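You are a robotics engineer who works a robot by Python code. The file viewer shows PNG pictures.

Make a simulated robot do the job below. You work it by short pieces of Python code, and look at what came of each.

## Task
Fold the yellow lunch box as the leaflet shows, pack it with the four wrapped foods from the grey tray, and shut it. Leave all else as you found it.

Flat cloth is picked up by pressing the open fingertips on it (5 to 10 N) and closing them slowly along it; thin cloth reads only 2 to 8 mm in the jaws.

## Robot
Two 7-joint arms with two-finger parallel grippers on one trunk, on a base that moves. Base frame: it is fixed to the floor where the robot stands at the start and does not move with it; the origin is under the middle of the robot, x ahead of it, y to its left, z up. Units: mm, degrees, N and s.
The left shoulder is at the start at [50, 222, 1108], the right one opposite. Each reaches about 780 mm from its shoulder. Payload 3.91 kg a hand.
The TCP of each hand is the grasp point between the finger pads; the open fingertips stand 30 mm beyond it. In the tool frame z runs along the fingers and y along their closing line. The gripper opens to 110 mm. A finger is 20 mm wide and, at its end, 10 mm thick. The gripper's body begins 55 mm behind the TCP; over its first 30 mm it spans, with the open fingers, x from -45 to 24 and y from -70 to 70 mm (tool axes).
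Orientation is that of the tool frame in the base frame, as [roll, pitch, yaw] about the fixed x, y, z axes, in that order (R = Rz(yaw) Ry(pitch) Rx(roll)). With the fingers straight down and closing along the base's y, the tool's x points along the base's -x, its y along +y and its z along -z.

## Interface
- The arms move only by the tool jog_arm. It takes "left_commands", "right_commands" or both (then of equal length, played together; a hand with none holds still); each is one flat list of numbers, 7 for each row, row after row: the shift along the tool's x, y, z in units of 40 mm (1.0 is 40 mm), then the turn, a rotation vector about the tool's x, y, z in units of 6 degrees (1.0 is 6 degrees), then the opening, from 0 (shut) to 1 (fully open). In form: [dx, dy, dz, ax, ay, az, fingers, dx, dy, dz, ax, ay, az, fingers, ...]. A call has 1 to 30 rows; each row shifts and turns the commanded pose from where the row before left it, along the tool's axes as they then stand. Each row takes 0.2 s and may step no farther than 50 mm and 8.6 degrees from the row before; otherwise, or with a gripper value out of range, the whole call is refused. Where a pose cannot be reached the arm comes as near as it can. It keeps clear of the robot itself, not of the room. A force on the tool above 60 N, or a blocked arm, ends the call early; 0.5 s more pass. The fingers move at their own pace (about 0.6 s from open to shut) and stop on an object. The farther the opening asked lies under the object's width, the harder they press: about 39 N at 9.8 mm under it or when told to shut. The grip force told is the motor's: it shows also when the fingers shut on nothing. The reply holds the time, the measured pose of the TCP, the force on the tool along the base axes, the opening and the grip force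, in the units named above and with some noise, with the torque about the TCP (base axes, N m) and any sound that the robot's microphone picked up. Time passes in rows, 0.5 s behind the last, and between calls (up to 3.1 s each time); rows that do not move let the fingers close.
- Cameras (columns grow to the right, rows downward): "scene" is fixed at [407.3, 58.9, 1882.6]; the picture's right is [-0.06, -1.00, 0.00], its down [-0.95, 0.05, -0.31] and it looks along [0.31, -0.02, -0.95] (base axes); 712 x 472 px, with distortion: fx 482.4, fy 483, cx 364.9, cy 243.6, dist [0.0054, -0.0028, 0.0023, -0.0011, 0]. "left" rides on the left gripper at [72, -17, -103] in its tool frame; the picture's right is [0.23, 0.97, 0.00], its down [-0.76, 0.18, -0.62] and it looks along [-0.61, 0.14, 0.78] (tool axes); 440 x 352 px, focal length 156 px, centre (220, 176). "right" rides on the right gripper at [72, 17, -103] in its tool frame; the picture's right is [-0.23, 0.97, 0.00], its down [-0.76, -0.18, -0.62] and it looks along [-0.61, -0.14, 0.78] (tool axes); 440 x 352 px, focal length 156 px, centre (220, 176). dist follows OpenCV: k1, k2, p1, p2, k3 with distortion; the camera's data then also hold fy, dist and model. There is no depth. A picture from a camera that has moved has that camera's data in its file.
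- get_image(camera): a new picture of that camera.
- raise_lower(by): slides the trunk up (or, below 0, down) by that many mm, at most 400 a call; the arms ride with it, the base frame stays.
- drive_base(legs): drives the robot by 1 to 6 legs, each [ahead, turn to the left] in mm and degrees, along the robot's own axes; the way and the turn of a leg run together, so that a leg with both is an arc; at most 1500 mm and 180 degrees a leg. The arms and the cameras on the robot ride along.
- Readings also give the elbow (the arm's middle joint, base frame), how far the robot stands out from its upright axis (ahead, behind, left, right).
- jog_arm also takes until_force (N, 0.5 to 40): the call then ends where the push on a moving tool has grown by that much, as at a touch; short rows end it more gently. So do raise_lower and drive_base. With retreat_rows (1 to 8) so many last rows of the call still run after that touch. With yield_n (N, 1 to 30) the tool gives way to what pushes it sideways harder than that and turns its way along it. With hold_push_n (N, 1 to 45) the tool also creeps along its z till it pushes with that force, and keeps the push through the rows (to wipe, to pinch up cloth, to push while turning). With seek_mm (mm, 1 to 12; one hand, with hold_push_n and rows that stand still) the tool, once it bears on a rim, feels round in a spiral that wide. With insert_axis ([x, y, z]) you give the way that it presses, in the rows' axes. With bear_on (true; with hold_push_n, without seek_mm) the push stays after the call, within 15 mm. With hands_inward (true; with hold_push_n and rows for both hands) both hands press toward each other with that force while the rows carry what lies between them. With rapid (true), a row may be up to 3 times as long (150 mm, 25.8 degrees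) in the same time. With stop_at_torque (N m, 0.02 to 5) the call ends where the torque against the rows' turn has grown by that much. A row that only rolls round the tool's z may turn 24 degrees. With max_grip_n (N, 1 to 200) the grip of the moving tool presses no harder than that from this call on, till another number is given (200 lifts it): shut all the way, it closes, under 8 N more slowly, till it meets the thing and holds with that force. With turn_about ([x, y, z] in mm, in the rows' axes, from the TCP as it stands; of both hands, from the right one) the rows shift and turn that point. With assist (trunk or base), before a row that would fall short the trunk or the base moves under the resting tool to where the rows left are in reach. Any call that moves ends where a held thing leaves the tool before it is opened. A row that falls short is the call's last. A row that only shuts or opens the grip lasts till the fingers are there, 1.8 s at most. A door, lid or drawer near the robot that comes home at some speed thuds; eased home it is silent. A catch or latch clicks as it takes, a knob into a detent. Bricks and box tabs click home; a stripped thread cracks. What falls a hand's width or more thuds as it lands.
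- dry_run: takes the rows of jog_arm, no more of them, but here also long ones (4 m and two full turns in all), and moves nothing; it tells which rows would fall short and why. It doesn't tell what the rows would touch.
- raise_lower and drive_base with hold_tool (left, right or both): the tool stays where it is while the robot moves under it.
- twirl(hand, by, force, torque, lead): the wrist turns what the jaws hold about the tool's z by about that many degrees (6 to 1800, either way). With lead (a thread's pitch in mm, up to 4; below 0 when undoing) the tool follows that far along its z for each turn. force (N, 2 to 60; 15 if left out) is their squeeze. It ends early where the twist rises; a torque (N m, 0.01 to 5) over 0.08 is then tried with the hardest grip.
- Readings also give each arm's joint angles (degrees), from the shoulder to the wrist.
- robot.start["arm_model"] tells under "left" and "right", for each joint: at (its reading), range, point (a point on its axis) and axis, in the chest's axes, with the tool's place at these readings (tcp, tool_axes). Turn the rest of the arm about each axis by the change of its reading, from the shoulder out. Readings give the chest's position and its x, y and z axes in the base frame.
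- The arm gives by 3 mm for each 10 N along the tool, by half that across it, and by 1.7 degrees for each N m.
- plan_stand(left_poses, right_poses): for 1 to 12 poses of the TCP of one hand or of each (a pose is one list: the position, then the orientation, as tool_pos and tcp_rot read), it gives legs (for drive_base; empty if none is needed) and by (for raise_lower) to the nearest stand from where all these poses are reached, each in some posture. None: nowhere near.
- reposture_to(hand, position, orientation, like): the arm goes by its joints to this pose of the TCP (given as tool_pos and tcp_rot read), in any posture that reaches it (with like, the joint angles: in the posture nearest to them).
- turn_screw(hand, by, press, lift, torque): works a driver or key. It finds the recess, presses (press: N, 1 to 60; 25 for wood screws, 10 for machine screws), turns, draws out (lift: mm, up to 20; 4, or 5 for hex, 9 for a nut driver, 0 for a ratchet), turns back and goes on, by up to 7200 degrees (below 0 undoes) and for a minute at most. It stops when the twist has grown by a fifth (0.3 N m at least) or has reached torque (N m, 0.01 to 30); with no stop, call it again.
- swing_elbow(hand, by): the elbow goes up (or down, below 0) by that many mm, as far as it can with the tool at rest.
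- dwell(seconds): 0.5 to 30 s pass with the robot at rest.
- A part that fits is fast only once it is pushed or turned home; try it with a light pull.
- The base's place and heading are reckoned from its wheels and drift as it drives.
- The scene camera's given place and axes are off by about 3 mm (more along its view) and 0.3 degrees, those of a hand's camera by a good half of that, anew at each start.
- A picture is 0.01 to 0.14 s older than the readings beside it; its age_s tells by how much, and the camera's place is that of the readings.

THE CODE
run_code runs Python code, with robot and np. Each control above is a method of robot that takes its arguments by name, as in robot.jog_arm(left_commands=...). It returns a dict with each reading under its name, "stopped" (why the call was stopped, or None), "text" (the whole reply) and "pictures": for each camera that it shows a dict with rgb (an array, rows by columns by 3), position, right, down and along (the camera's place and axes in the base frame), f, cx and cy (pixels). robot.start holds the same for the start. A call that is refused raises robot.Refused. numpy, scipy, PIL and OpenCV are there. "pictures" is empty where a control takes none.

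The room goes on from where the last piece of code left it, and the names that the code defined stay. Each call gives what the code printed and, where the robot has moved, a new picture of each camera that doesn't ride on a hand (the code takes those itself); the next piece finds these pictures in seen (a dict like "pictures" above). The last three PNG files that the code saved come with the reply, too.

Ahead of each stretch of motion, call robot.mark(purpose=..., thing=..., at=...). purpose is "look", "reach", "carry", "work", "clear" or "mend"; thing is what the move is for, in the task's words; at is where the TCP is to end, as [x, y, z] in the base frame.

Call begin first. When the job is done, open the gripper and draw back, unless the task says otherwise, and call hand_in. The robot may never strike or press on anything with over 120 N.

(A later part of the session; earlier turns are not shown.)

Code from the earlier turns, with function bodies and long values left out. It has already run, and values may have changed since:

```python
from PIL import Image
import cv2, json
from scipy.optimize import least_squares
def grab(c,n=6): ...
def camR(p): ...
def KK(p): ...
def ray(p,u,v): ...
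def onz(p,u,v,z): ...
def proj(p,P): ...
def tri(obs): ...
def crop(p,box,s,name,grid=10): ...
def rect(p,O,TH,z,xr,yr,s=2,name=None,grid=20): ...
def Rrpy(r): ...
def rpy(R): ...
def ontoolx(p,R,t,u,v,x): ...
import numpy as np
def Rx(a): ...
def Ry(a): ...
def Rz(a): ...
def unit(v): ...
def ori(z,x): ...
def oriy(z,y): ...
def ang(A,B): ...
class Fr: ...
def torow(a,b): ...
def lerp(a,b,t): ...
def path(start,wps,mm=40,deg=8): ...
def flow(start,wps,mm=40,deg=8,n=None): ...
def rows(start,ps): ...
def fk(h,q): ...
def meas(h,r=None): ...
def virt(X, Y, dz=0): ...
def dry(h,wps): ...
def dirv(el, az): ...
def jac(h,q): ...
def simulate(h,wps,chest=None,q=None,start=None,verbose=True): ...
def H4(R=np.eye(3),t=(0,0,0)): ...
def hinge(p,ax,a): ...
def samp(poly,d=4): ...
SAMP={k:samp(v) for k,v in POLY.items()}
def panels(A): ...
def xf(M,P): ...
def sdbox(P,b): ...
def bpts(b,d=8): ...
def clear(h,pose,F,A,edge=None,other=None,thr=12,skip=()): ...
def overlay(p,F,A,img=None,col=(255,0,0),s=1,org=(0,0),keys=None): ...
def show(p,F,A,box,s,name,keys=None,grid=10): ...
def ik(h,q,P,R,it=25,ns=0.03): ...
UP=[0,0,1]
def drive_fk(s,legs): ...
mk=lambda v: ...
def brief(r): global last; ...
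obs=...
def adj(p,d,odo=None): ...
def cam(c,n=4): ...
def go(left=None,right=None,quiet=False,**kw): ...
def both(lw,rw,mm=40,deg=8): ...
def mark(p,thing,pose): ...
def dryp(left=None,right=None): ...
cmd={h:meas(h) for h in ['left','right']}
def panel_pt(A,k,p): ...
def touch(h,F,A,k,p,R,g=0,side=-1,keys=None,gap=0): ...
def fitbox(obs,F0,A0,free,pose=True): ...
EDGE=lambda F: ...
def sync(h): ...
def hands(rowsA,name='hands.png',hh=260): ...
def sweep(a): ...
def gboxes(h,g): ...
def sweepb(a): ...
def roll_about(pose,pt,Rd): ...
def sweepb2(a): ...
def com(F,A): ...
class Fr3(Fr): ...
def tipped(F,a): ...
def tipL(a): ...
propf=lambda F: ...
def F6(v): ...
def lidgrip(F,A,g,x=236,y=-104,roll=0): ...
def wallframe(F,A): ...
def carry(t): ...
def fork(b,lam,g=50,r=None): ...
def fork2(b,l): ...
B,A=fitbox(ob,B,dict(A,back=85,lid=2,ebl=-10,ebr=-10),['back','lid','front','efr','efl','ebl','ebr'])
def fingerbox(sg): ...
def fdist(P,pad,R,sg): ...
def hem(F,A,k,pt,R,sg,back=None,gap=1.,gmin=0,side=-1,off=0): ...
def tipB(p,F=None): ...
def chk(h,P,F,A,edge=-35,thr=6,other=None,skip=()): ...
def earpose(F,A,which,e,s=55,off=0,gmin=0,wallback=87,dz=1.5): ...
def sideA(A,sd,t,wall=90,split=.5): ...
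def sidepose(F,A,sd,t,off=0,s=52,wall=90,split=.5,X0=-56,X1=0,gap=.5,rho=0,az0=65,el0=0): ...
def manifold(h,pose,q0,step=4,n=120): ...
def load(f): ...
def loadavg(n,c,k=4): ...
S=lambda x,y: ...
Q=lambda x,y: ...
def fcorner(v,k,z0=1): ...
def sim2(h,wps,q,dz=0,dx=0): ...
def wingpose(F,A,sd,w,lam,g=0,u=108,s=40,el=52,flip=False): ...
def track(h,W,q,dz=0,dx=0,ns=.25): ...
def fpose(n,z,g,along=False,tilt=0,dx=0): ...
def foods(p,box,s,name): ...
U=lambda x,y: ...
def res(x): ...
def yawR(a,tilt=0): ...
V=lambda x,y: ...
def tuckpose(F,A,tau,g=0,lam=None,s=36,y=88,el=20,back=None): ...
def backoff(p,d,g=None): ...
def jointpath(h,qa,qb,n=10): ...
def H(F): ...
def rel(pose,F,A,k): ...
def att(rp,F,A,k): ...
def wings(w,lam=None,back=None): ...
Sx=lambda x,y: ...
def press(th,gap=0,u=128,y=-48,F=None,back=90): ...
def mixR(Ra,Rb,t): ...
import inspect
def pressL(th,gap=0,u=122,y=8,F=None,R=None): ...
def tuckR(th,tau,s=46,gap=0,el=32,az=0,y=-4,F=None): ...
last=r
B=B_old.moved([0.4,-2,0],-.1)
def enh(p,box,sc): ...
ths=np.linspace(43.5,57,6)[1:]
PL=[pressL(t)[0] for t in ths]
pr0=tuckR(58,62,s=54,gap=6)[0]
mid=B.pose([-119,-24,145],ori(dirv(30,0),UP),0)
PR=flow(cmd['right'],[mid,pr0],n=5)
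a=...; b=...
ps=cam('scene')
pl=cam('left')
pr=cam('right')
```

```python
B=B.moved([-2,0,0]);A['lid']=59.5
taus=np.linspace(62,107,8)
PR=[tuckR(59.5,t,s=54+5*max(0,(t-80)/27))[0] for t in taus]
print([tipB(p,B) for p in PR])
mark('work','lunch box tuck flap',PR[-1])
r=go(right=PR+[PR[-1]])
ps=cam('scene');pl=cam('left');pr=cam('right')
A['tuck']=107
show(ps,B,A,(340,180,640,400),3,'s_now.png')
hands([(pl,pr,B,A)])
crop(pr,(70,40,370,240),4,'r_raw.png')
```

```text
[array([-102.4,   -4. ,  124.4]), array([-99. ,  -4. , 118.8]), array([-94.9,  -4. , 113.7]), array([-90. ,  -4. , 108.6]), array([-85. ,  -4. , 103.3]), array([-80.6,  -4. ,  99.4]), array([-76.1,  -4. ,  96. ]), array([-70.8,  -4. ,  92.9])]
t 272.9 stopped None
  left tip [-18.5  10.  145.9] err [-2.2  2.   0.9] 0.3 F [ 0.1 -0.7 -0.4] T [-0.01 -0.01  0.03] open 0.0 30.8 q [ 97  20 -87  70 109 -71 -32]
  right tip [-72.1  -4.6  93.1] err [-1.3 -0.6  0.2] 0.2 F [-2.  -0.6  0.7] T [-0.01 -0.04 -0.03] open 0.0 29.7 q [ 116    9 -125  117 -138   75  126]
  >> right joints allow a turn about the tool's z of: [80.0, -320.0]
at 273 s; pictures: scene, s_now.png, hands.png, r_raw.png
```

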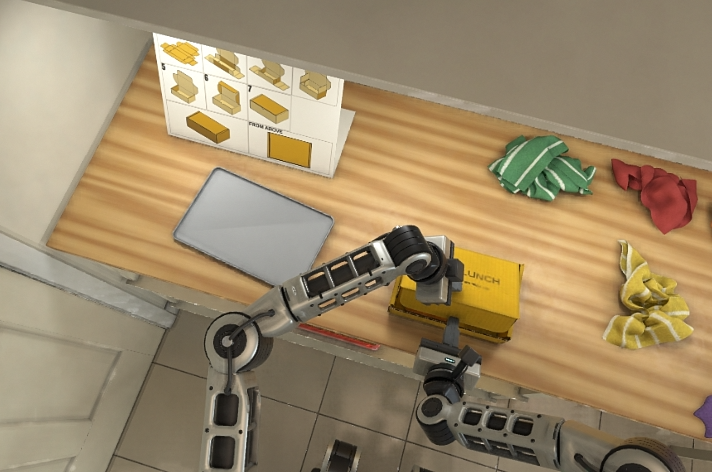

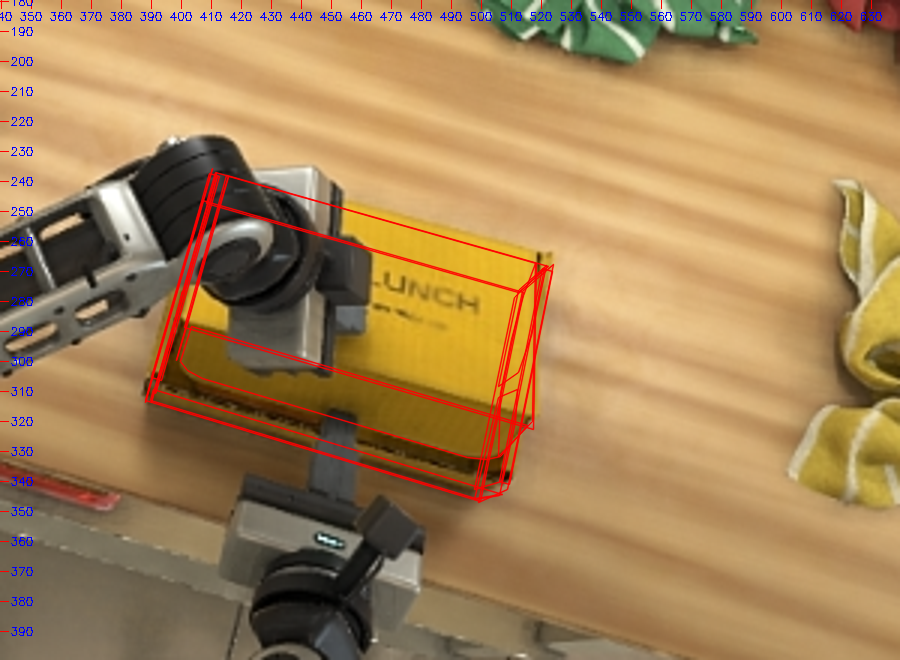

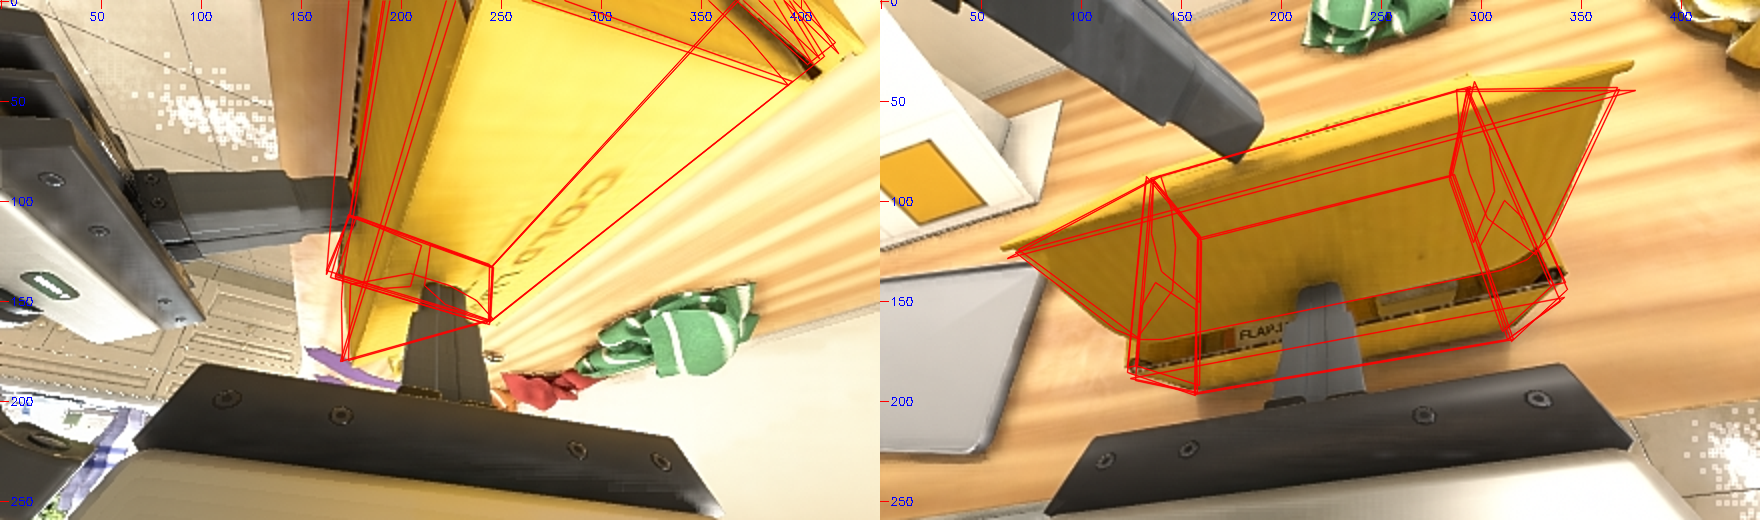

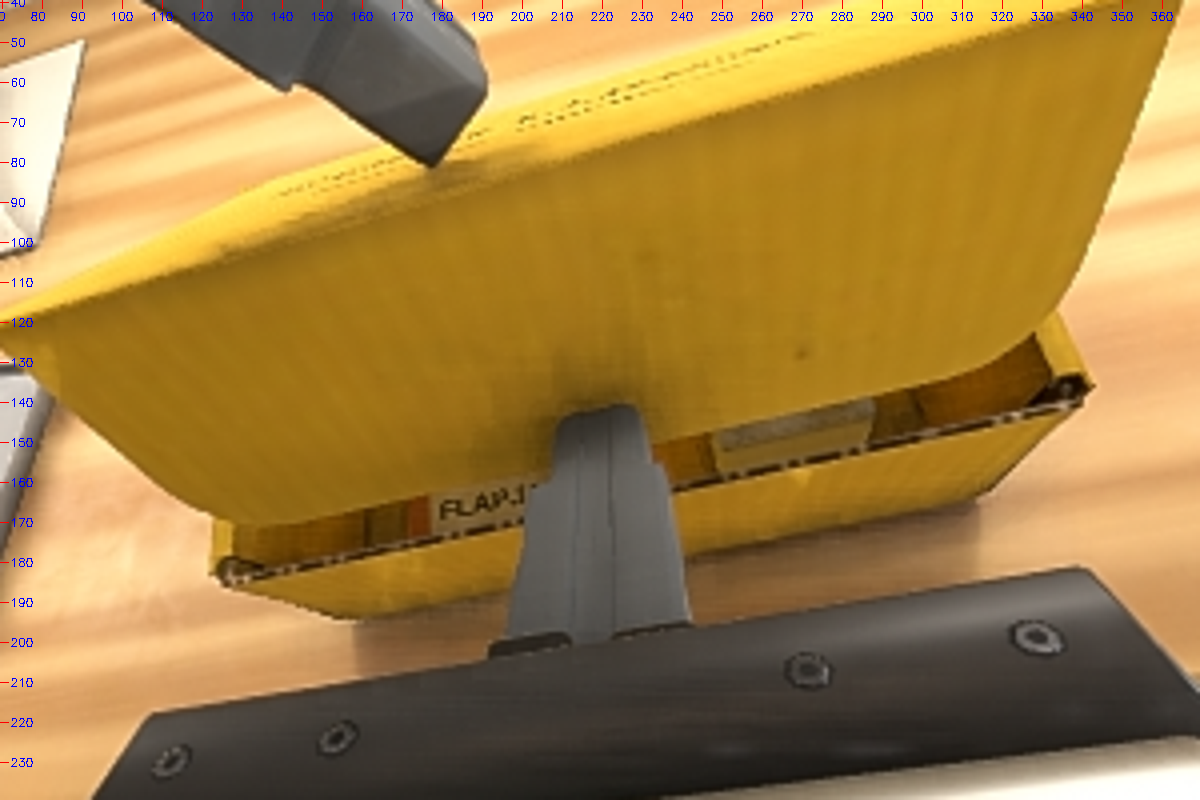

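```python
for k in ('front','lid','tuck','back','wl','rl','rr'):
    print(k,SAMP[k].min(0).round(1),SAMP[k].max(0).round(1))
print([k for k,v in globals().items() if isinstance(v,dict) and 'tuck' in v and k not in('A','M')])
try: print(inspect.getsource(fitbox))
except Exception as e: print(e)
try: print(obs[:3] if not isinstance(obs[0][0],dict) else [o[1:] for o in obs])
except Exception as e: print(e)
crop(ps,(375,250,535,360),7,'s_raw.png')
crop(pl,(120,0,440,200),4,'l_raw.png')
```

```text
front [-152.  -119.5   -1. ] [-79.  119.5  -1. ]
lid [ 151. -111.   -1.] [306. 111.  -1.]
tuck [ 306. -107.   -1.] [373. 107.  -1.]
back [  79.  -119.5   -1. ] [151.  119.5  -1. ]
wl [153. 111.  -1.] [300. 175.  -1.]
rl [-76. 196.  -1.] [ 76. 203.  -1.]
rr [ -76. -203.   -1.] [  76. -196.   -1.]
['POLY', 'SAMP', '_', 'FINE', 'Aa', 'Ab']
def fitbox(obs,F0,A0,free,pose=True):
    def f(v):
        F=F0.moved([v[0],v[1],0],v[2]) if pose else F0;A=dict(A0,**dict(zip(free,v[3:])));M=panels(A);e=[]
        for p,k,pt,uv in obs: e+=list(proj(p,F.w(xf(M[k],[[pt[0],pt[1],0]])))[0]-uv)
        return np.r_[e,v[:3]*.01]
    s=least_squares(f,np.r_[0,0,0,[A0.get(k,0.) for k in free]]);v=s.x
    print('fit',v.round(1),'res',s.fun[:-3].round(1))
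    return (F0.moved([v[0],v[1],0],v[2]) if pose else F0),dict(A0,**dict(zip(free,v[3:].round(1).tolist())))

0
at 273 s; pictures: s_raw.png, l_raw.png
```

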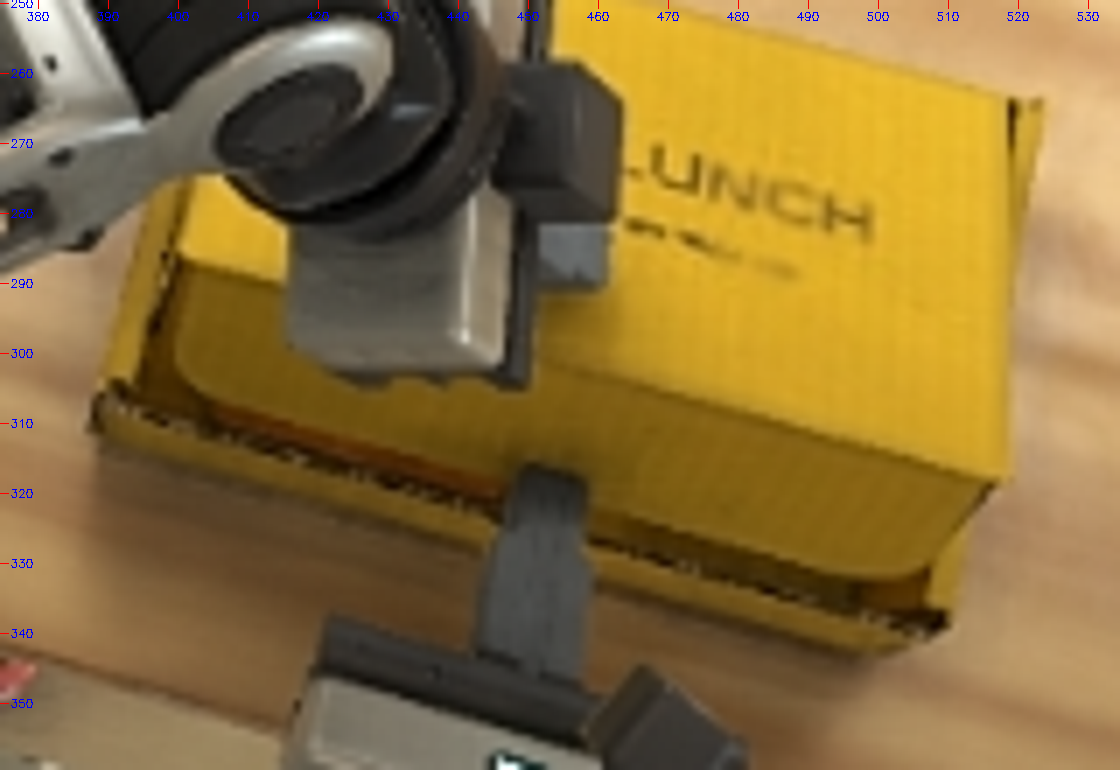

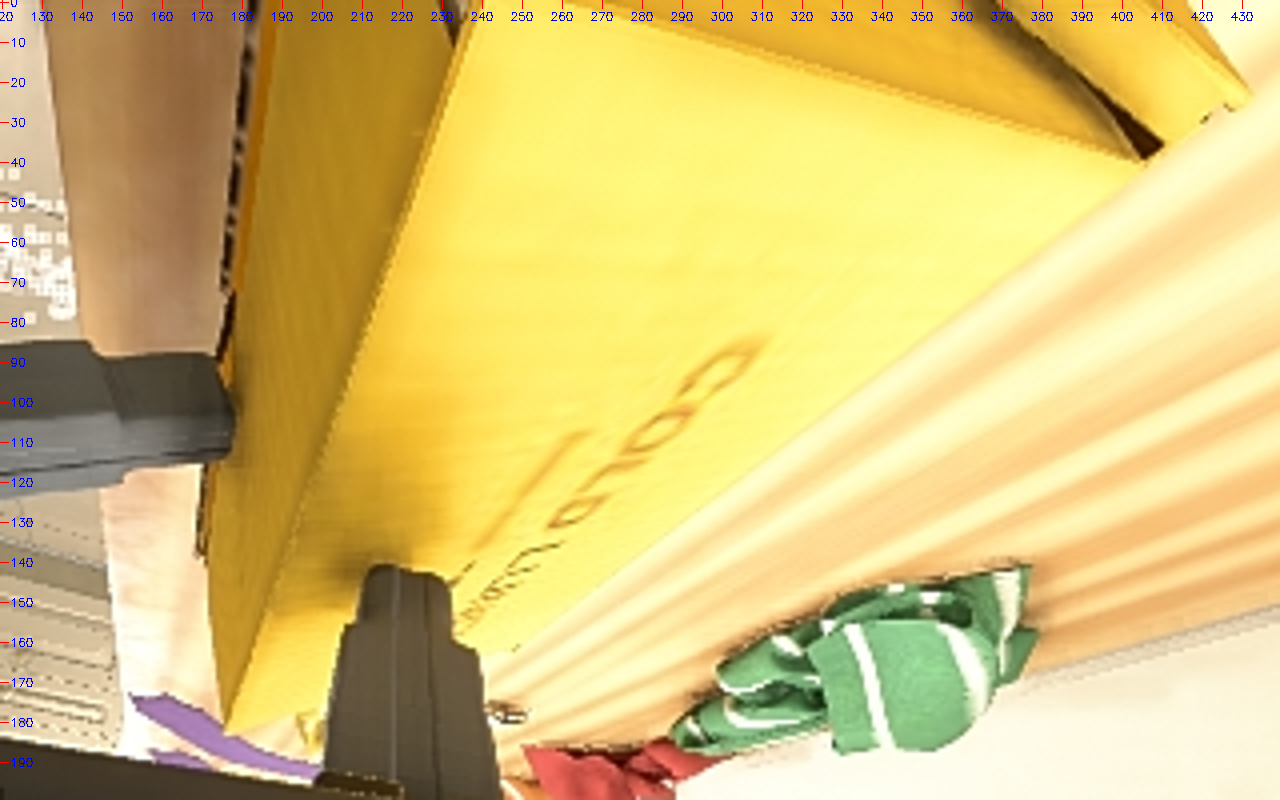

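```python
obs=[(ps,'front',(-152,119.5),(388.3,306.3)),(ps,'front',(-152,-119.5),(509.3,339.3)),(ps,'back',(151,-119.5),(523.5,264)),(ps,'lid',(306,-111),(518.8,318.3)),(ps,'lid',(306,111),(399.3,285.7)),
(pr,'front',(-152,119.5),(124,185.5)),(pr,'front',(-152,-119.5),(342.5,137)),(pr,'front',(-79,119.5),(159,193.5)),(pr,'front',(-79,-119.5),(316,162.5)),(pr,'lid',(306,111),(61,124)),(pr,'lid',(306,-111),(376,32.5)),
(pl,'lid',(306,-111),(175.5,182.5)),(pl,'back',(151,119.5),(432,25))]
Bn,An=fitbox(obs,B,A,['lid','front'])
def lineXZ(F,data):
    # line parallel to Y through (X,z), small yaw allowed
    def res(v):
        e=[]
        for p,uvs in data:
            ys=np.linspace(-112,112,225);P=F.w(np.c_[v[0]+v[2]*ys/100,ys,np.full(225,v[1])]);Q=proj(p,P)
            for uv in uvs:
                i=np.clip(np.argmin(((Q-uv)**2).sum(1)),1,223);t=unit(Q[i+1]-Q[i-1]);d=np.array(uv)-Q[i];e.append(t[0]*d[1]-t[1]*d[0])
        return np.r_[e,v[2]*.3]
    s=least_squares(res,[-70,90,0]);return s.x.round(1),s.fun.round(1)
print('tuck tip',lineXZ(Bn,[(pr,[(140,170.5),(190,161),(250,145.5),(300,133.5)]),(ps,[(410,307.5),(430,313.7),(470,325),(490,330.7)]),(pl,[(188,0),(184,40),(180,75)])]))
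print('wall top',lineXZ(Bn,[(pr,[(140,181.5),(190,172),(250,159),(320,143.5)]),(ps,[(410,312.5),(430,318),(470,329.7),(490,335)]),(pl,[(182,5),(178.5,45),(176.5,70)])]))
print('crease',lineXZ(Bn,[(pr,[(100,112),(200,82),(300,53)]),(ps,[(410,289),(470,304.5),(500,313.5)]),(pl,[(236,5),(215,63),(190,140)])]))
print(tipB(meas('left',last),Bn),tipB(meas('right',last),Bn))
for tau in(95,100,105):
    M=panels(dict(An,tuck=tau));print(tau,xf(M['tuck'],[[373,0,-1],[306,0,-1]]).round(1))
```

```text
fit [ 6.4  2.   1.7 58.8 86.1] res [ 2.9  1.5 -1.  -0.3 -2.4 -0.5 -0.4 -1.2  2.2  0.7  1.3  0.1 -4.3  1.5  0.1  0.7 -4.9  0.3  0.8 -0.4 -6.  -1.5  1.   0.1 -9.2 -2.1]
tuck tip (array([-76.8,  87. ,   0.2]), array([ 0.6, -1.3,  0.4,  0.8,  0.4, -0.4, -0.9, -1.2, -0.5,  0.4,  0.7,  0.1]))
wall top (array([-82.8,  70.4,   0.9]), array([ 0.7, -0.5, -0.2,  0.4,  0. ,  0. , -0.6, -0.4, -0.5,  0.2,  0.7,  0.3]))
crease (array([-54.9, 150.7,   0.9]), array([-0.4,  0.3,  0.1, -0.5,  0.3, -0.5,  0.6, -0.7,  0.2,  0.3]))
[-24.6   8.7 145.9] [-78.6  -4.2  93.1]
95 [[-83.2   0.   91.2]
 [-53.6   0.  151.3]]
100 [[-77.8   0.   88.8]
 [-53.6   0.  151.3]]
105 [[-72.3   0.   87. ]
 [-53.6   0.  151.3]]
at 273 s; pictures: none, as the robot has not moved
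```

```python
B=Bn;A=dict(An,tuck=101)
HX=np.array([79.,0,72.])
def lidstep(p0,dth,extra=(0,0,0)):
    t=np.array(tipB(p0,B),float);c=t+[-9,0,-5];a=np.radians(dth);d=c-HX
    c2=HX+[d[0]*np.cos(a)-d[2]*np.sin(a),d[1],d[0]*np.sin(a)+d[2]*np.cos(a)]
    return (p0[0]+B.R@(c2-c+np.array(extra)),p0[1],p0[2])
def shiftB(p0,d): return (p0[0]+B.R@np.array(d,float),p0[1],p0[2])
L0=cmd['left'];R0=cmd['right'];mR=np.array(tipB(meas('right',last),B));print(mR,tipB(L0,B))
PL=[lidstep(L0,d) for d in(1.6,2.8,3.8,4.6)]
PR=[shiftB(R0,d) for d in((0,0,-1),(1.5,0,-2.5),(3.8,0,-4),(5.8,0,-5))]
print([tipB(p,B) for p in PL])
mark('work','lunch box lid and tuck flap',PL[-1])
r=go(left=PL+PL[-1:],right=PR+PR[-1:])
ps=cam('scene');pl=cam('left');pr=cam('right')
A['tuck']=107;A['lid']=63
crop(ps,(375,250,535,360),7,'s_raw.png')
crop(pl,(120,0,440,200),4,'l_raw.png')
crop(pr,(70,40,370,240),4,'r_raw.png')
```

```text
[-78.6  -4.2  93.1] [-22.6   6.6 145. ]
[array([-24.5,   6.6, 141.9]), array([-25.8,   6.6, 139.5]), array([-26.9,   6.6, 137.5]), array([-27.7,   6.6, 135.9])]
t 274.0 stopped None
  left tip [-29.    9.2 139.8] err [-1.6  2.7  3.8] 0.6 F [ 3.2 -0.1  3.2] T [-0.04 -0.07  0.02] open 0.0 29.7 q [ 96  21 -87  72 108 -70 -31]
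  right tip [-75.1  -3.8  85.7] err [-3.5 -0.  -2. ] 0.4 F [-3.3 -0.2 -1.8] T [0.   0.09 0.01] open 0.0 29.7 q [ 115    9 -126  116 -139   75  125]
  >> left joints allow a turn about the tool's z of: [140.0, -220.0]
  >> right joints allow a turn about the tool's z of: [80.0, -320.0]
at 274 s; pictures: scene, s_raw.png, l_raw.png, r_raw.png
```

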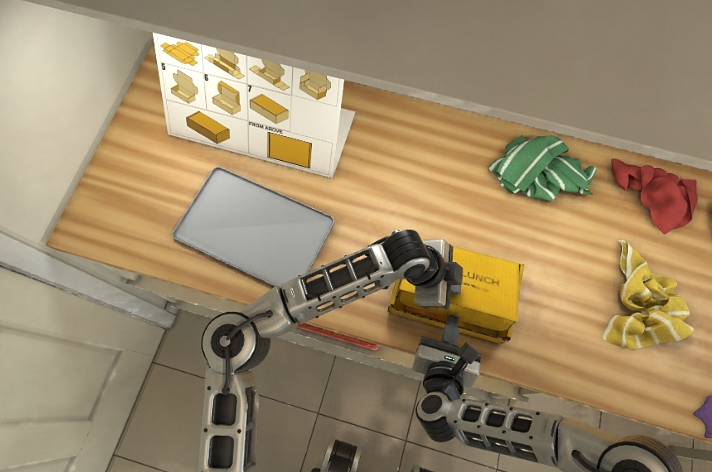

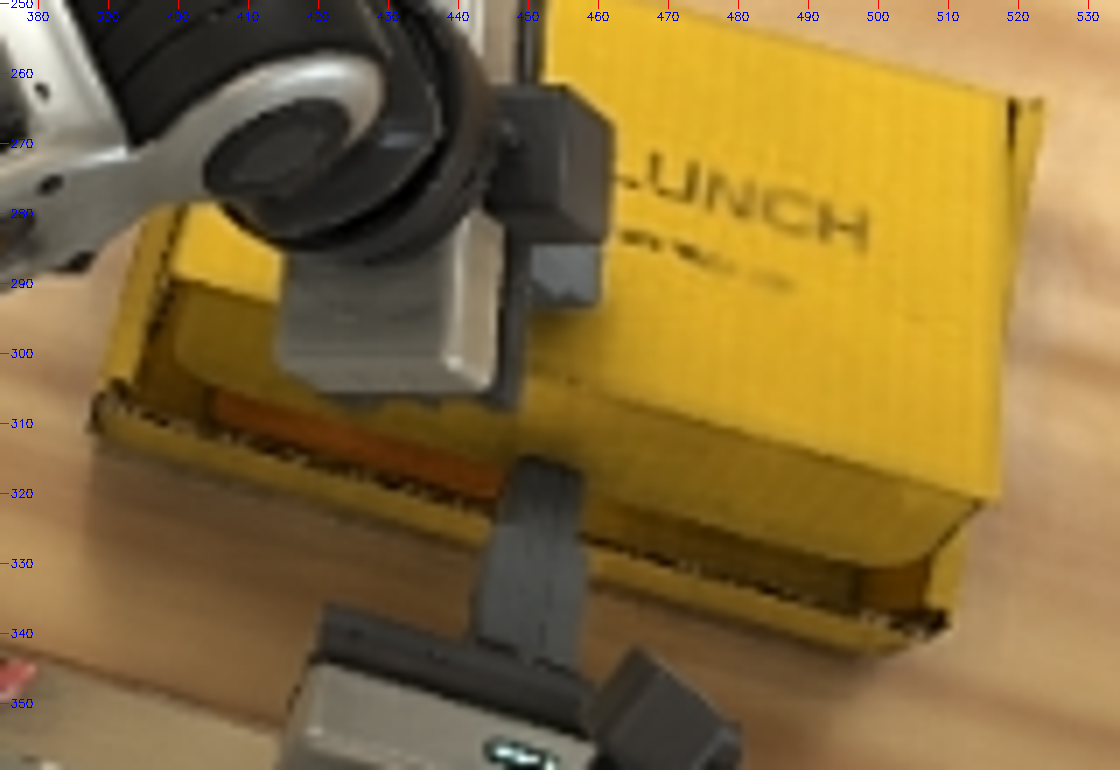

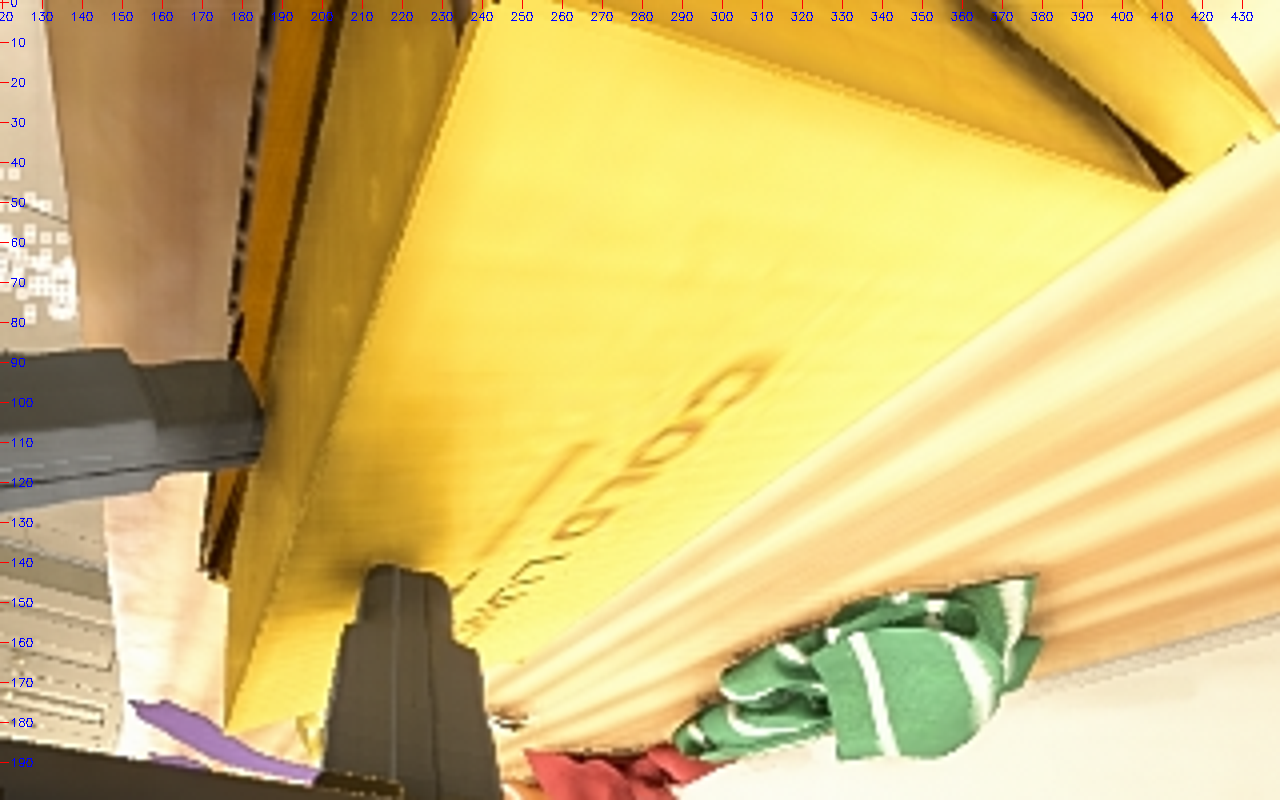

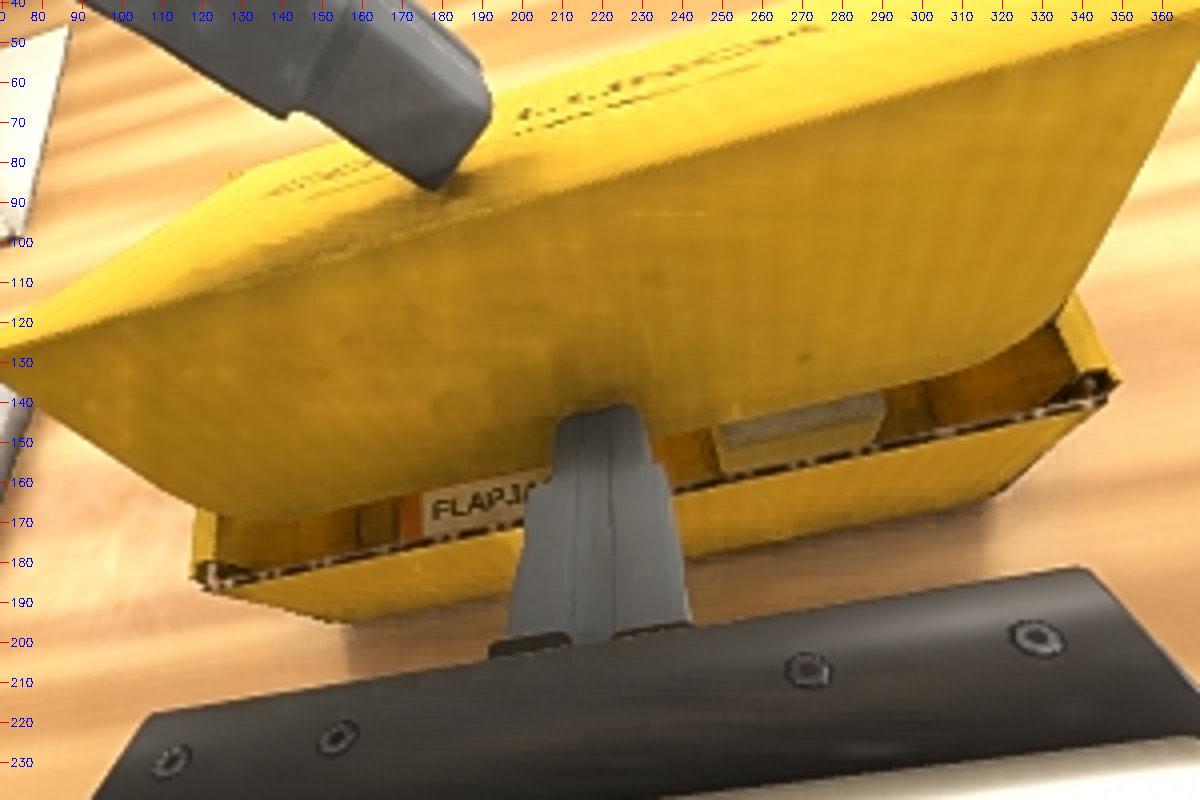

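```python
tt=lineXZ(B,[(pr,[(140,168.5),(190,159),(250,144),(300,132)]),(ps,[(410,305),(470,323),(490,328.5)]),(pl,[(205.5,5),(198,45),(190,80)])]);print('tuck tip',tt)
print('wall top',lineXZ(B,[(pr,[(140,182),(190,172),(250,159),(320,143.5)]),(ps,[(410,312.5),(430,318),(470,329.7),(490,335)]),(pl,[(186,5),(182,45),(179.5,70)])]))
print('crease',lineXZ(B,[(pr,[(100,119),(200,89),(300,61)]),(ps,[(410,292),(470,307.5),(500,316.5)]),(pl,[(236,5),(215,65),(190,142)])]))
if tt[0][0]>-75 and tt[0][1]>74:
    L0=cmd['left'];R0=cmd['right']
    ds=(1.8,3.6,5.4,7.2,9,10.5)
    PL=[lidstep(L0,d) for d in ds]
    PR=[shiftB(R0,d) for d in((-.3,0,.5),(-.8,0,1),(-1.5,0,1.5),(-2.6,0,2),(-4.2,0,2),(-6,0,2))]
    mark('work','lunch box lid and tuck flap',PL[-1])
    r=go(left=PL+PL[-1:],right=PR+PR[-1:])
    ps=cam('scene');pl=cam('left');pr=cam('right')
    crop(ps,(375,250,535,360),7,'s_raw.png')
    crop(pl,(120,0,440,200),4,'l_raw.png')
    crop(pr,(50,40,400,240),4,'r_raw.png')
```

```text
tuck tip (array([-71. ,  80.5,   0.9]), array([ 0.3, -1.3,  0.2,  1. ,  0.4, -1.1, -1. , -0.1,  0.6, -0.1,  0.3]))
wall top (array([-83.2,  72.9,   0.6]), array([ 0.4, -0.3, -0.1,  0.4,  0. , -0. , -0.8, -0.6, -0.5,  0.2,  0.7,  0.2]))
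crease (array([-59.2, 144.8,   0.5]), array([-0.5,  0.6, -0.2, -0.2,  0.3, -0.6,  0.3, -0.5,  0.3,  0.1]))
t 275.7 stopped None
  left tip [-37.2   8.  118. ] err [-1.   1.5  4.1] 0.6 F [ 1.5 -0.6  5.1] T [-0.02 -0.01  0.03] open 0.0 30.1 q [ 95  23 -89  75 108 -67 -30]
  right tip [-79.3  -3.7  89.8] err [-1.7  0.   0. ] 0.3 F [-2.9  0.2 -1.6] T [0.01 0.07 0.03] open 0.0 30.8 q [ 115    9 -125  117 -139   75  126]
  >> left joints allow a turn about the tool's z of: [140.0, -220.0]
  >> right joints allow a turn about the tool's z of: [80.0, -320.0]
at 276 s; pictures: scene, s_raw.png, l_raw.png, r_raw.png
```

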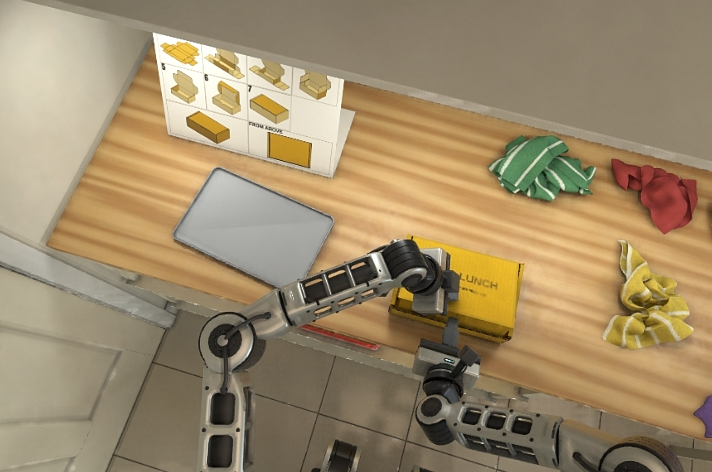

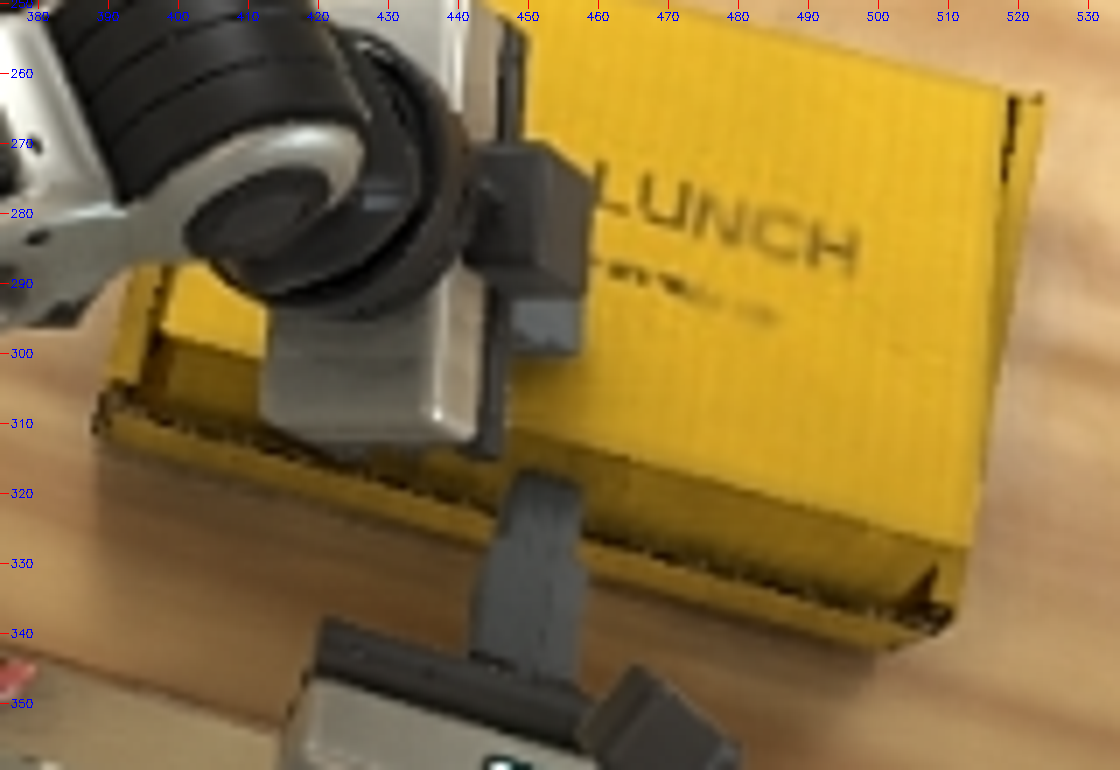

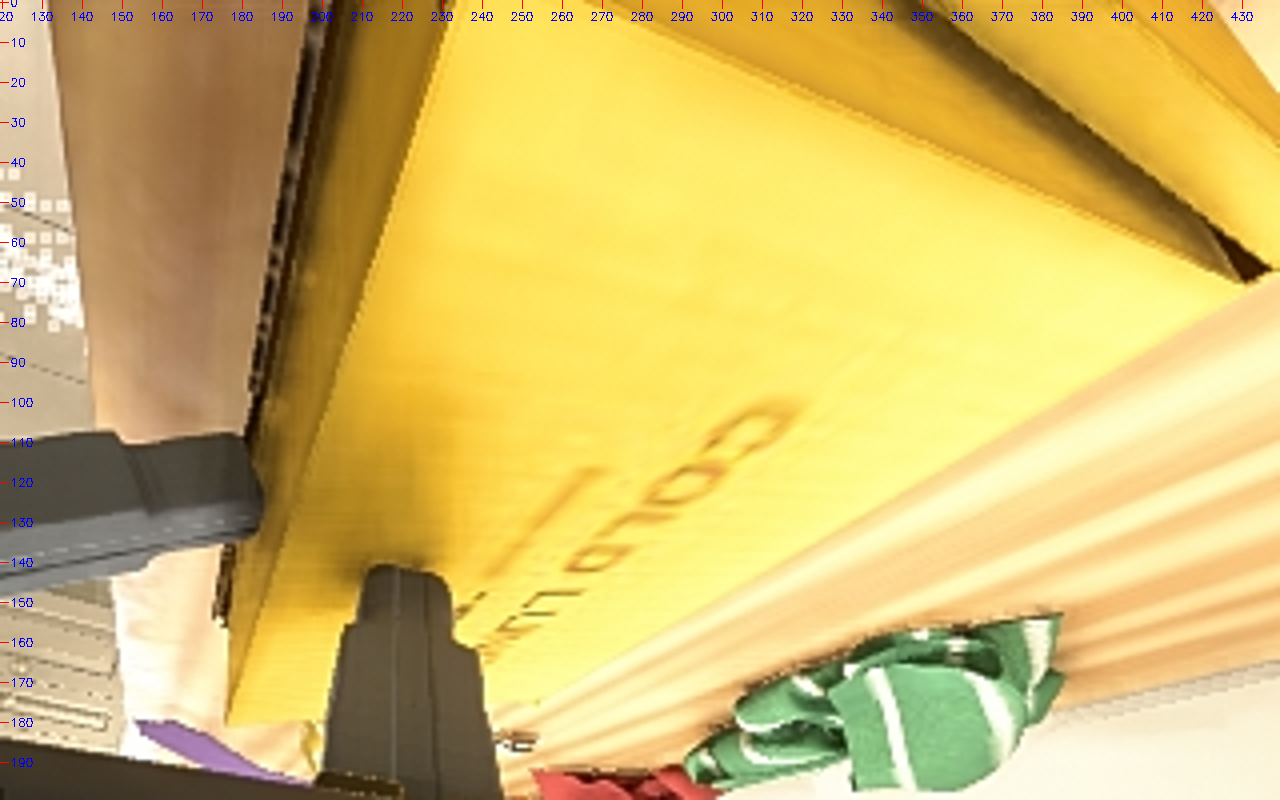

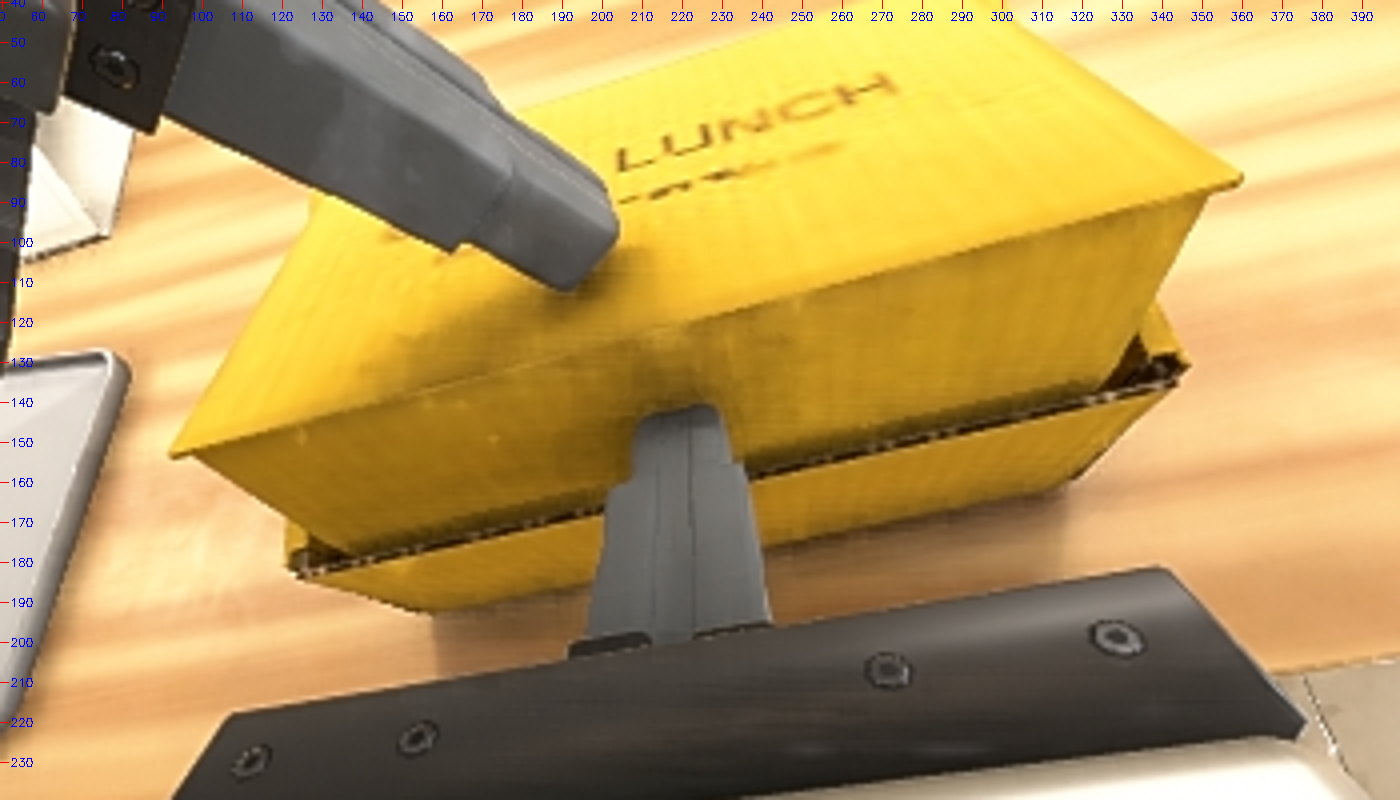

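```python
L0=cmd['left'];R0=cmd['right']
ds=(1,3.5,6.5,9.5,12.5,15,17.3)
PL=[lidstep(L0,d) for d in ds];print([tipB(p,B) for p in PL], tipB(pressL(90)[0],B))
Rend=shiftB(R0,(-42,-12,16))
PR=[lerp(R0,Rend,t) for t in np.linspace(0,1,8)[1:]]
mark('work','lunch box lid',PL[-1])
r=go(left=PL,right=PR,until_force=10)
print(tipB(meas('left',r),B))
ps=cam('scene');pl=cam('left');pr=cam('right')
crop(ps,(375,225,545,360),6,'s_raw.png')
crop(pl,(100,0,440,220),4,'l_raw.png')
crop(pr,(70,30,370,220),4,'r_raw.png')
```

```text
[array([-37.1,   6.6, 111.7]), array([-38.5,   6.6, 106.2]), array([-39.9,   6.6,  99.5]), array([-40.9,   6.6,  92.8]), array([-41.5,   6.6,  86. ]), array([-41.8,   6.6,  80.4]), array([-41.8,   6.6,  75.1])] [-43.   8.  76.]
t 278.1 stopped None
  left tip [-43.7   8.7  77.7] err [-2.   2.1  2.5] 0.3 F [-0.4 -1.   2.7] T [-0.02 -0.01  0.02] open 0.0 30.5 q [ 91  24 -90  78 105 -63 -29]
  right tip [-119.8  -14.5  105.6] err [-0.3  1.2 -0.2] 0.3 F [-1.  -0.5  0.6] T [ 0.02 -0.02  0.01] open 0.0 30.6 q [ 119   10 -123  127 -136   81  129]
  >> left joints allow a turn about the tool's z of: [140.0, -230.0]
  >> right joints allow a turn about the tool's z of: [80.0, -120.0]
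[-43.7   8.7  77.7]
at 278 s; pictures: scene, s_raw.png, l_raw.png, r_raw.png
```

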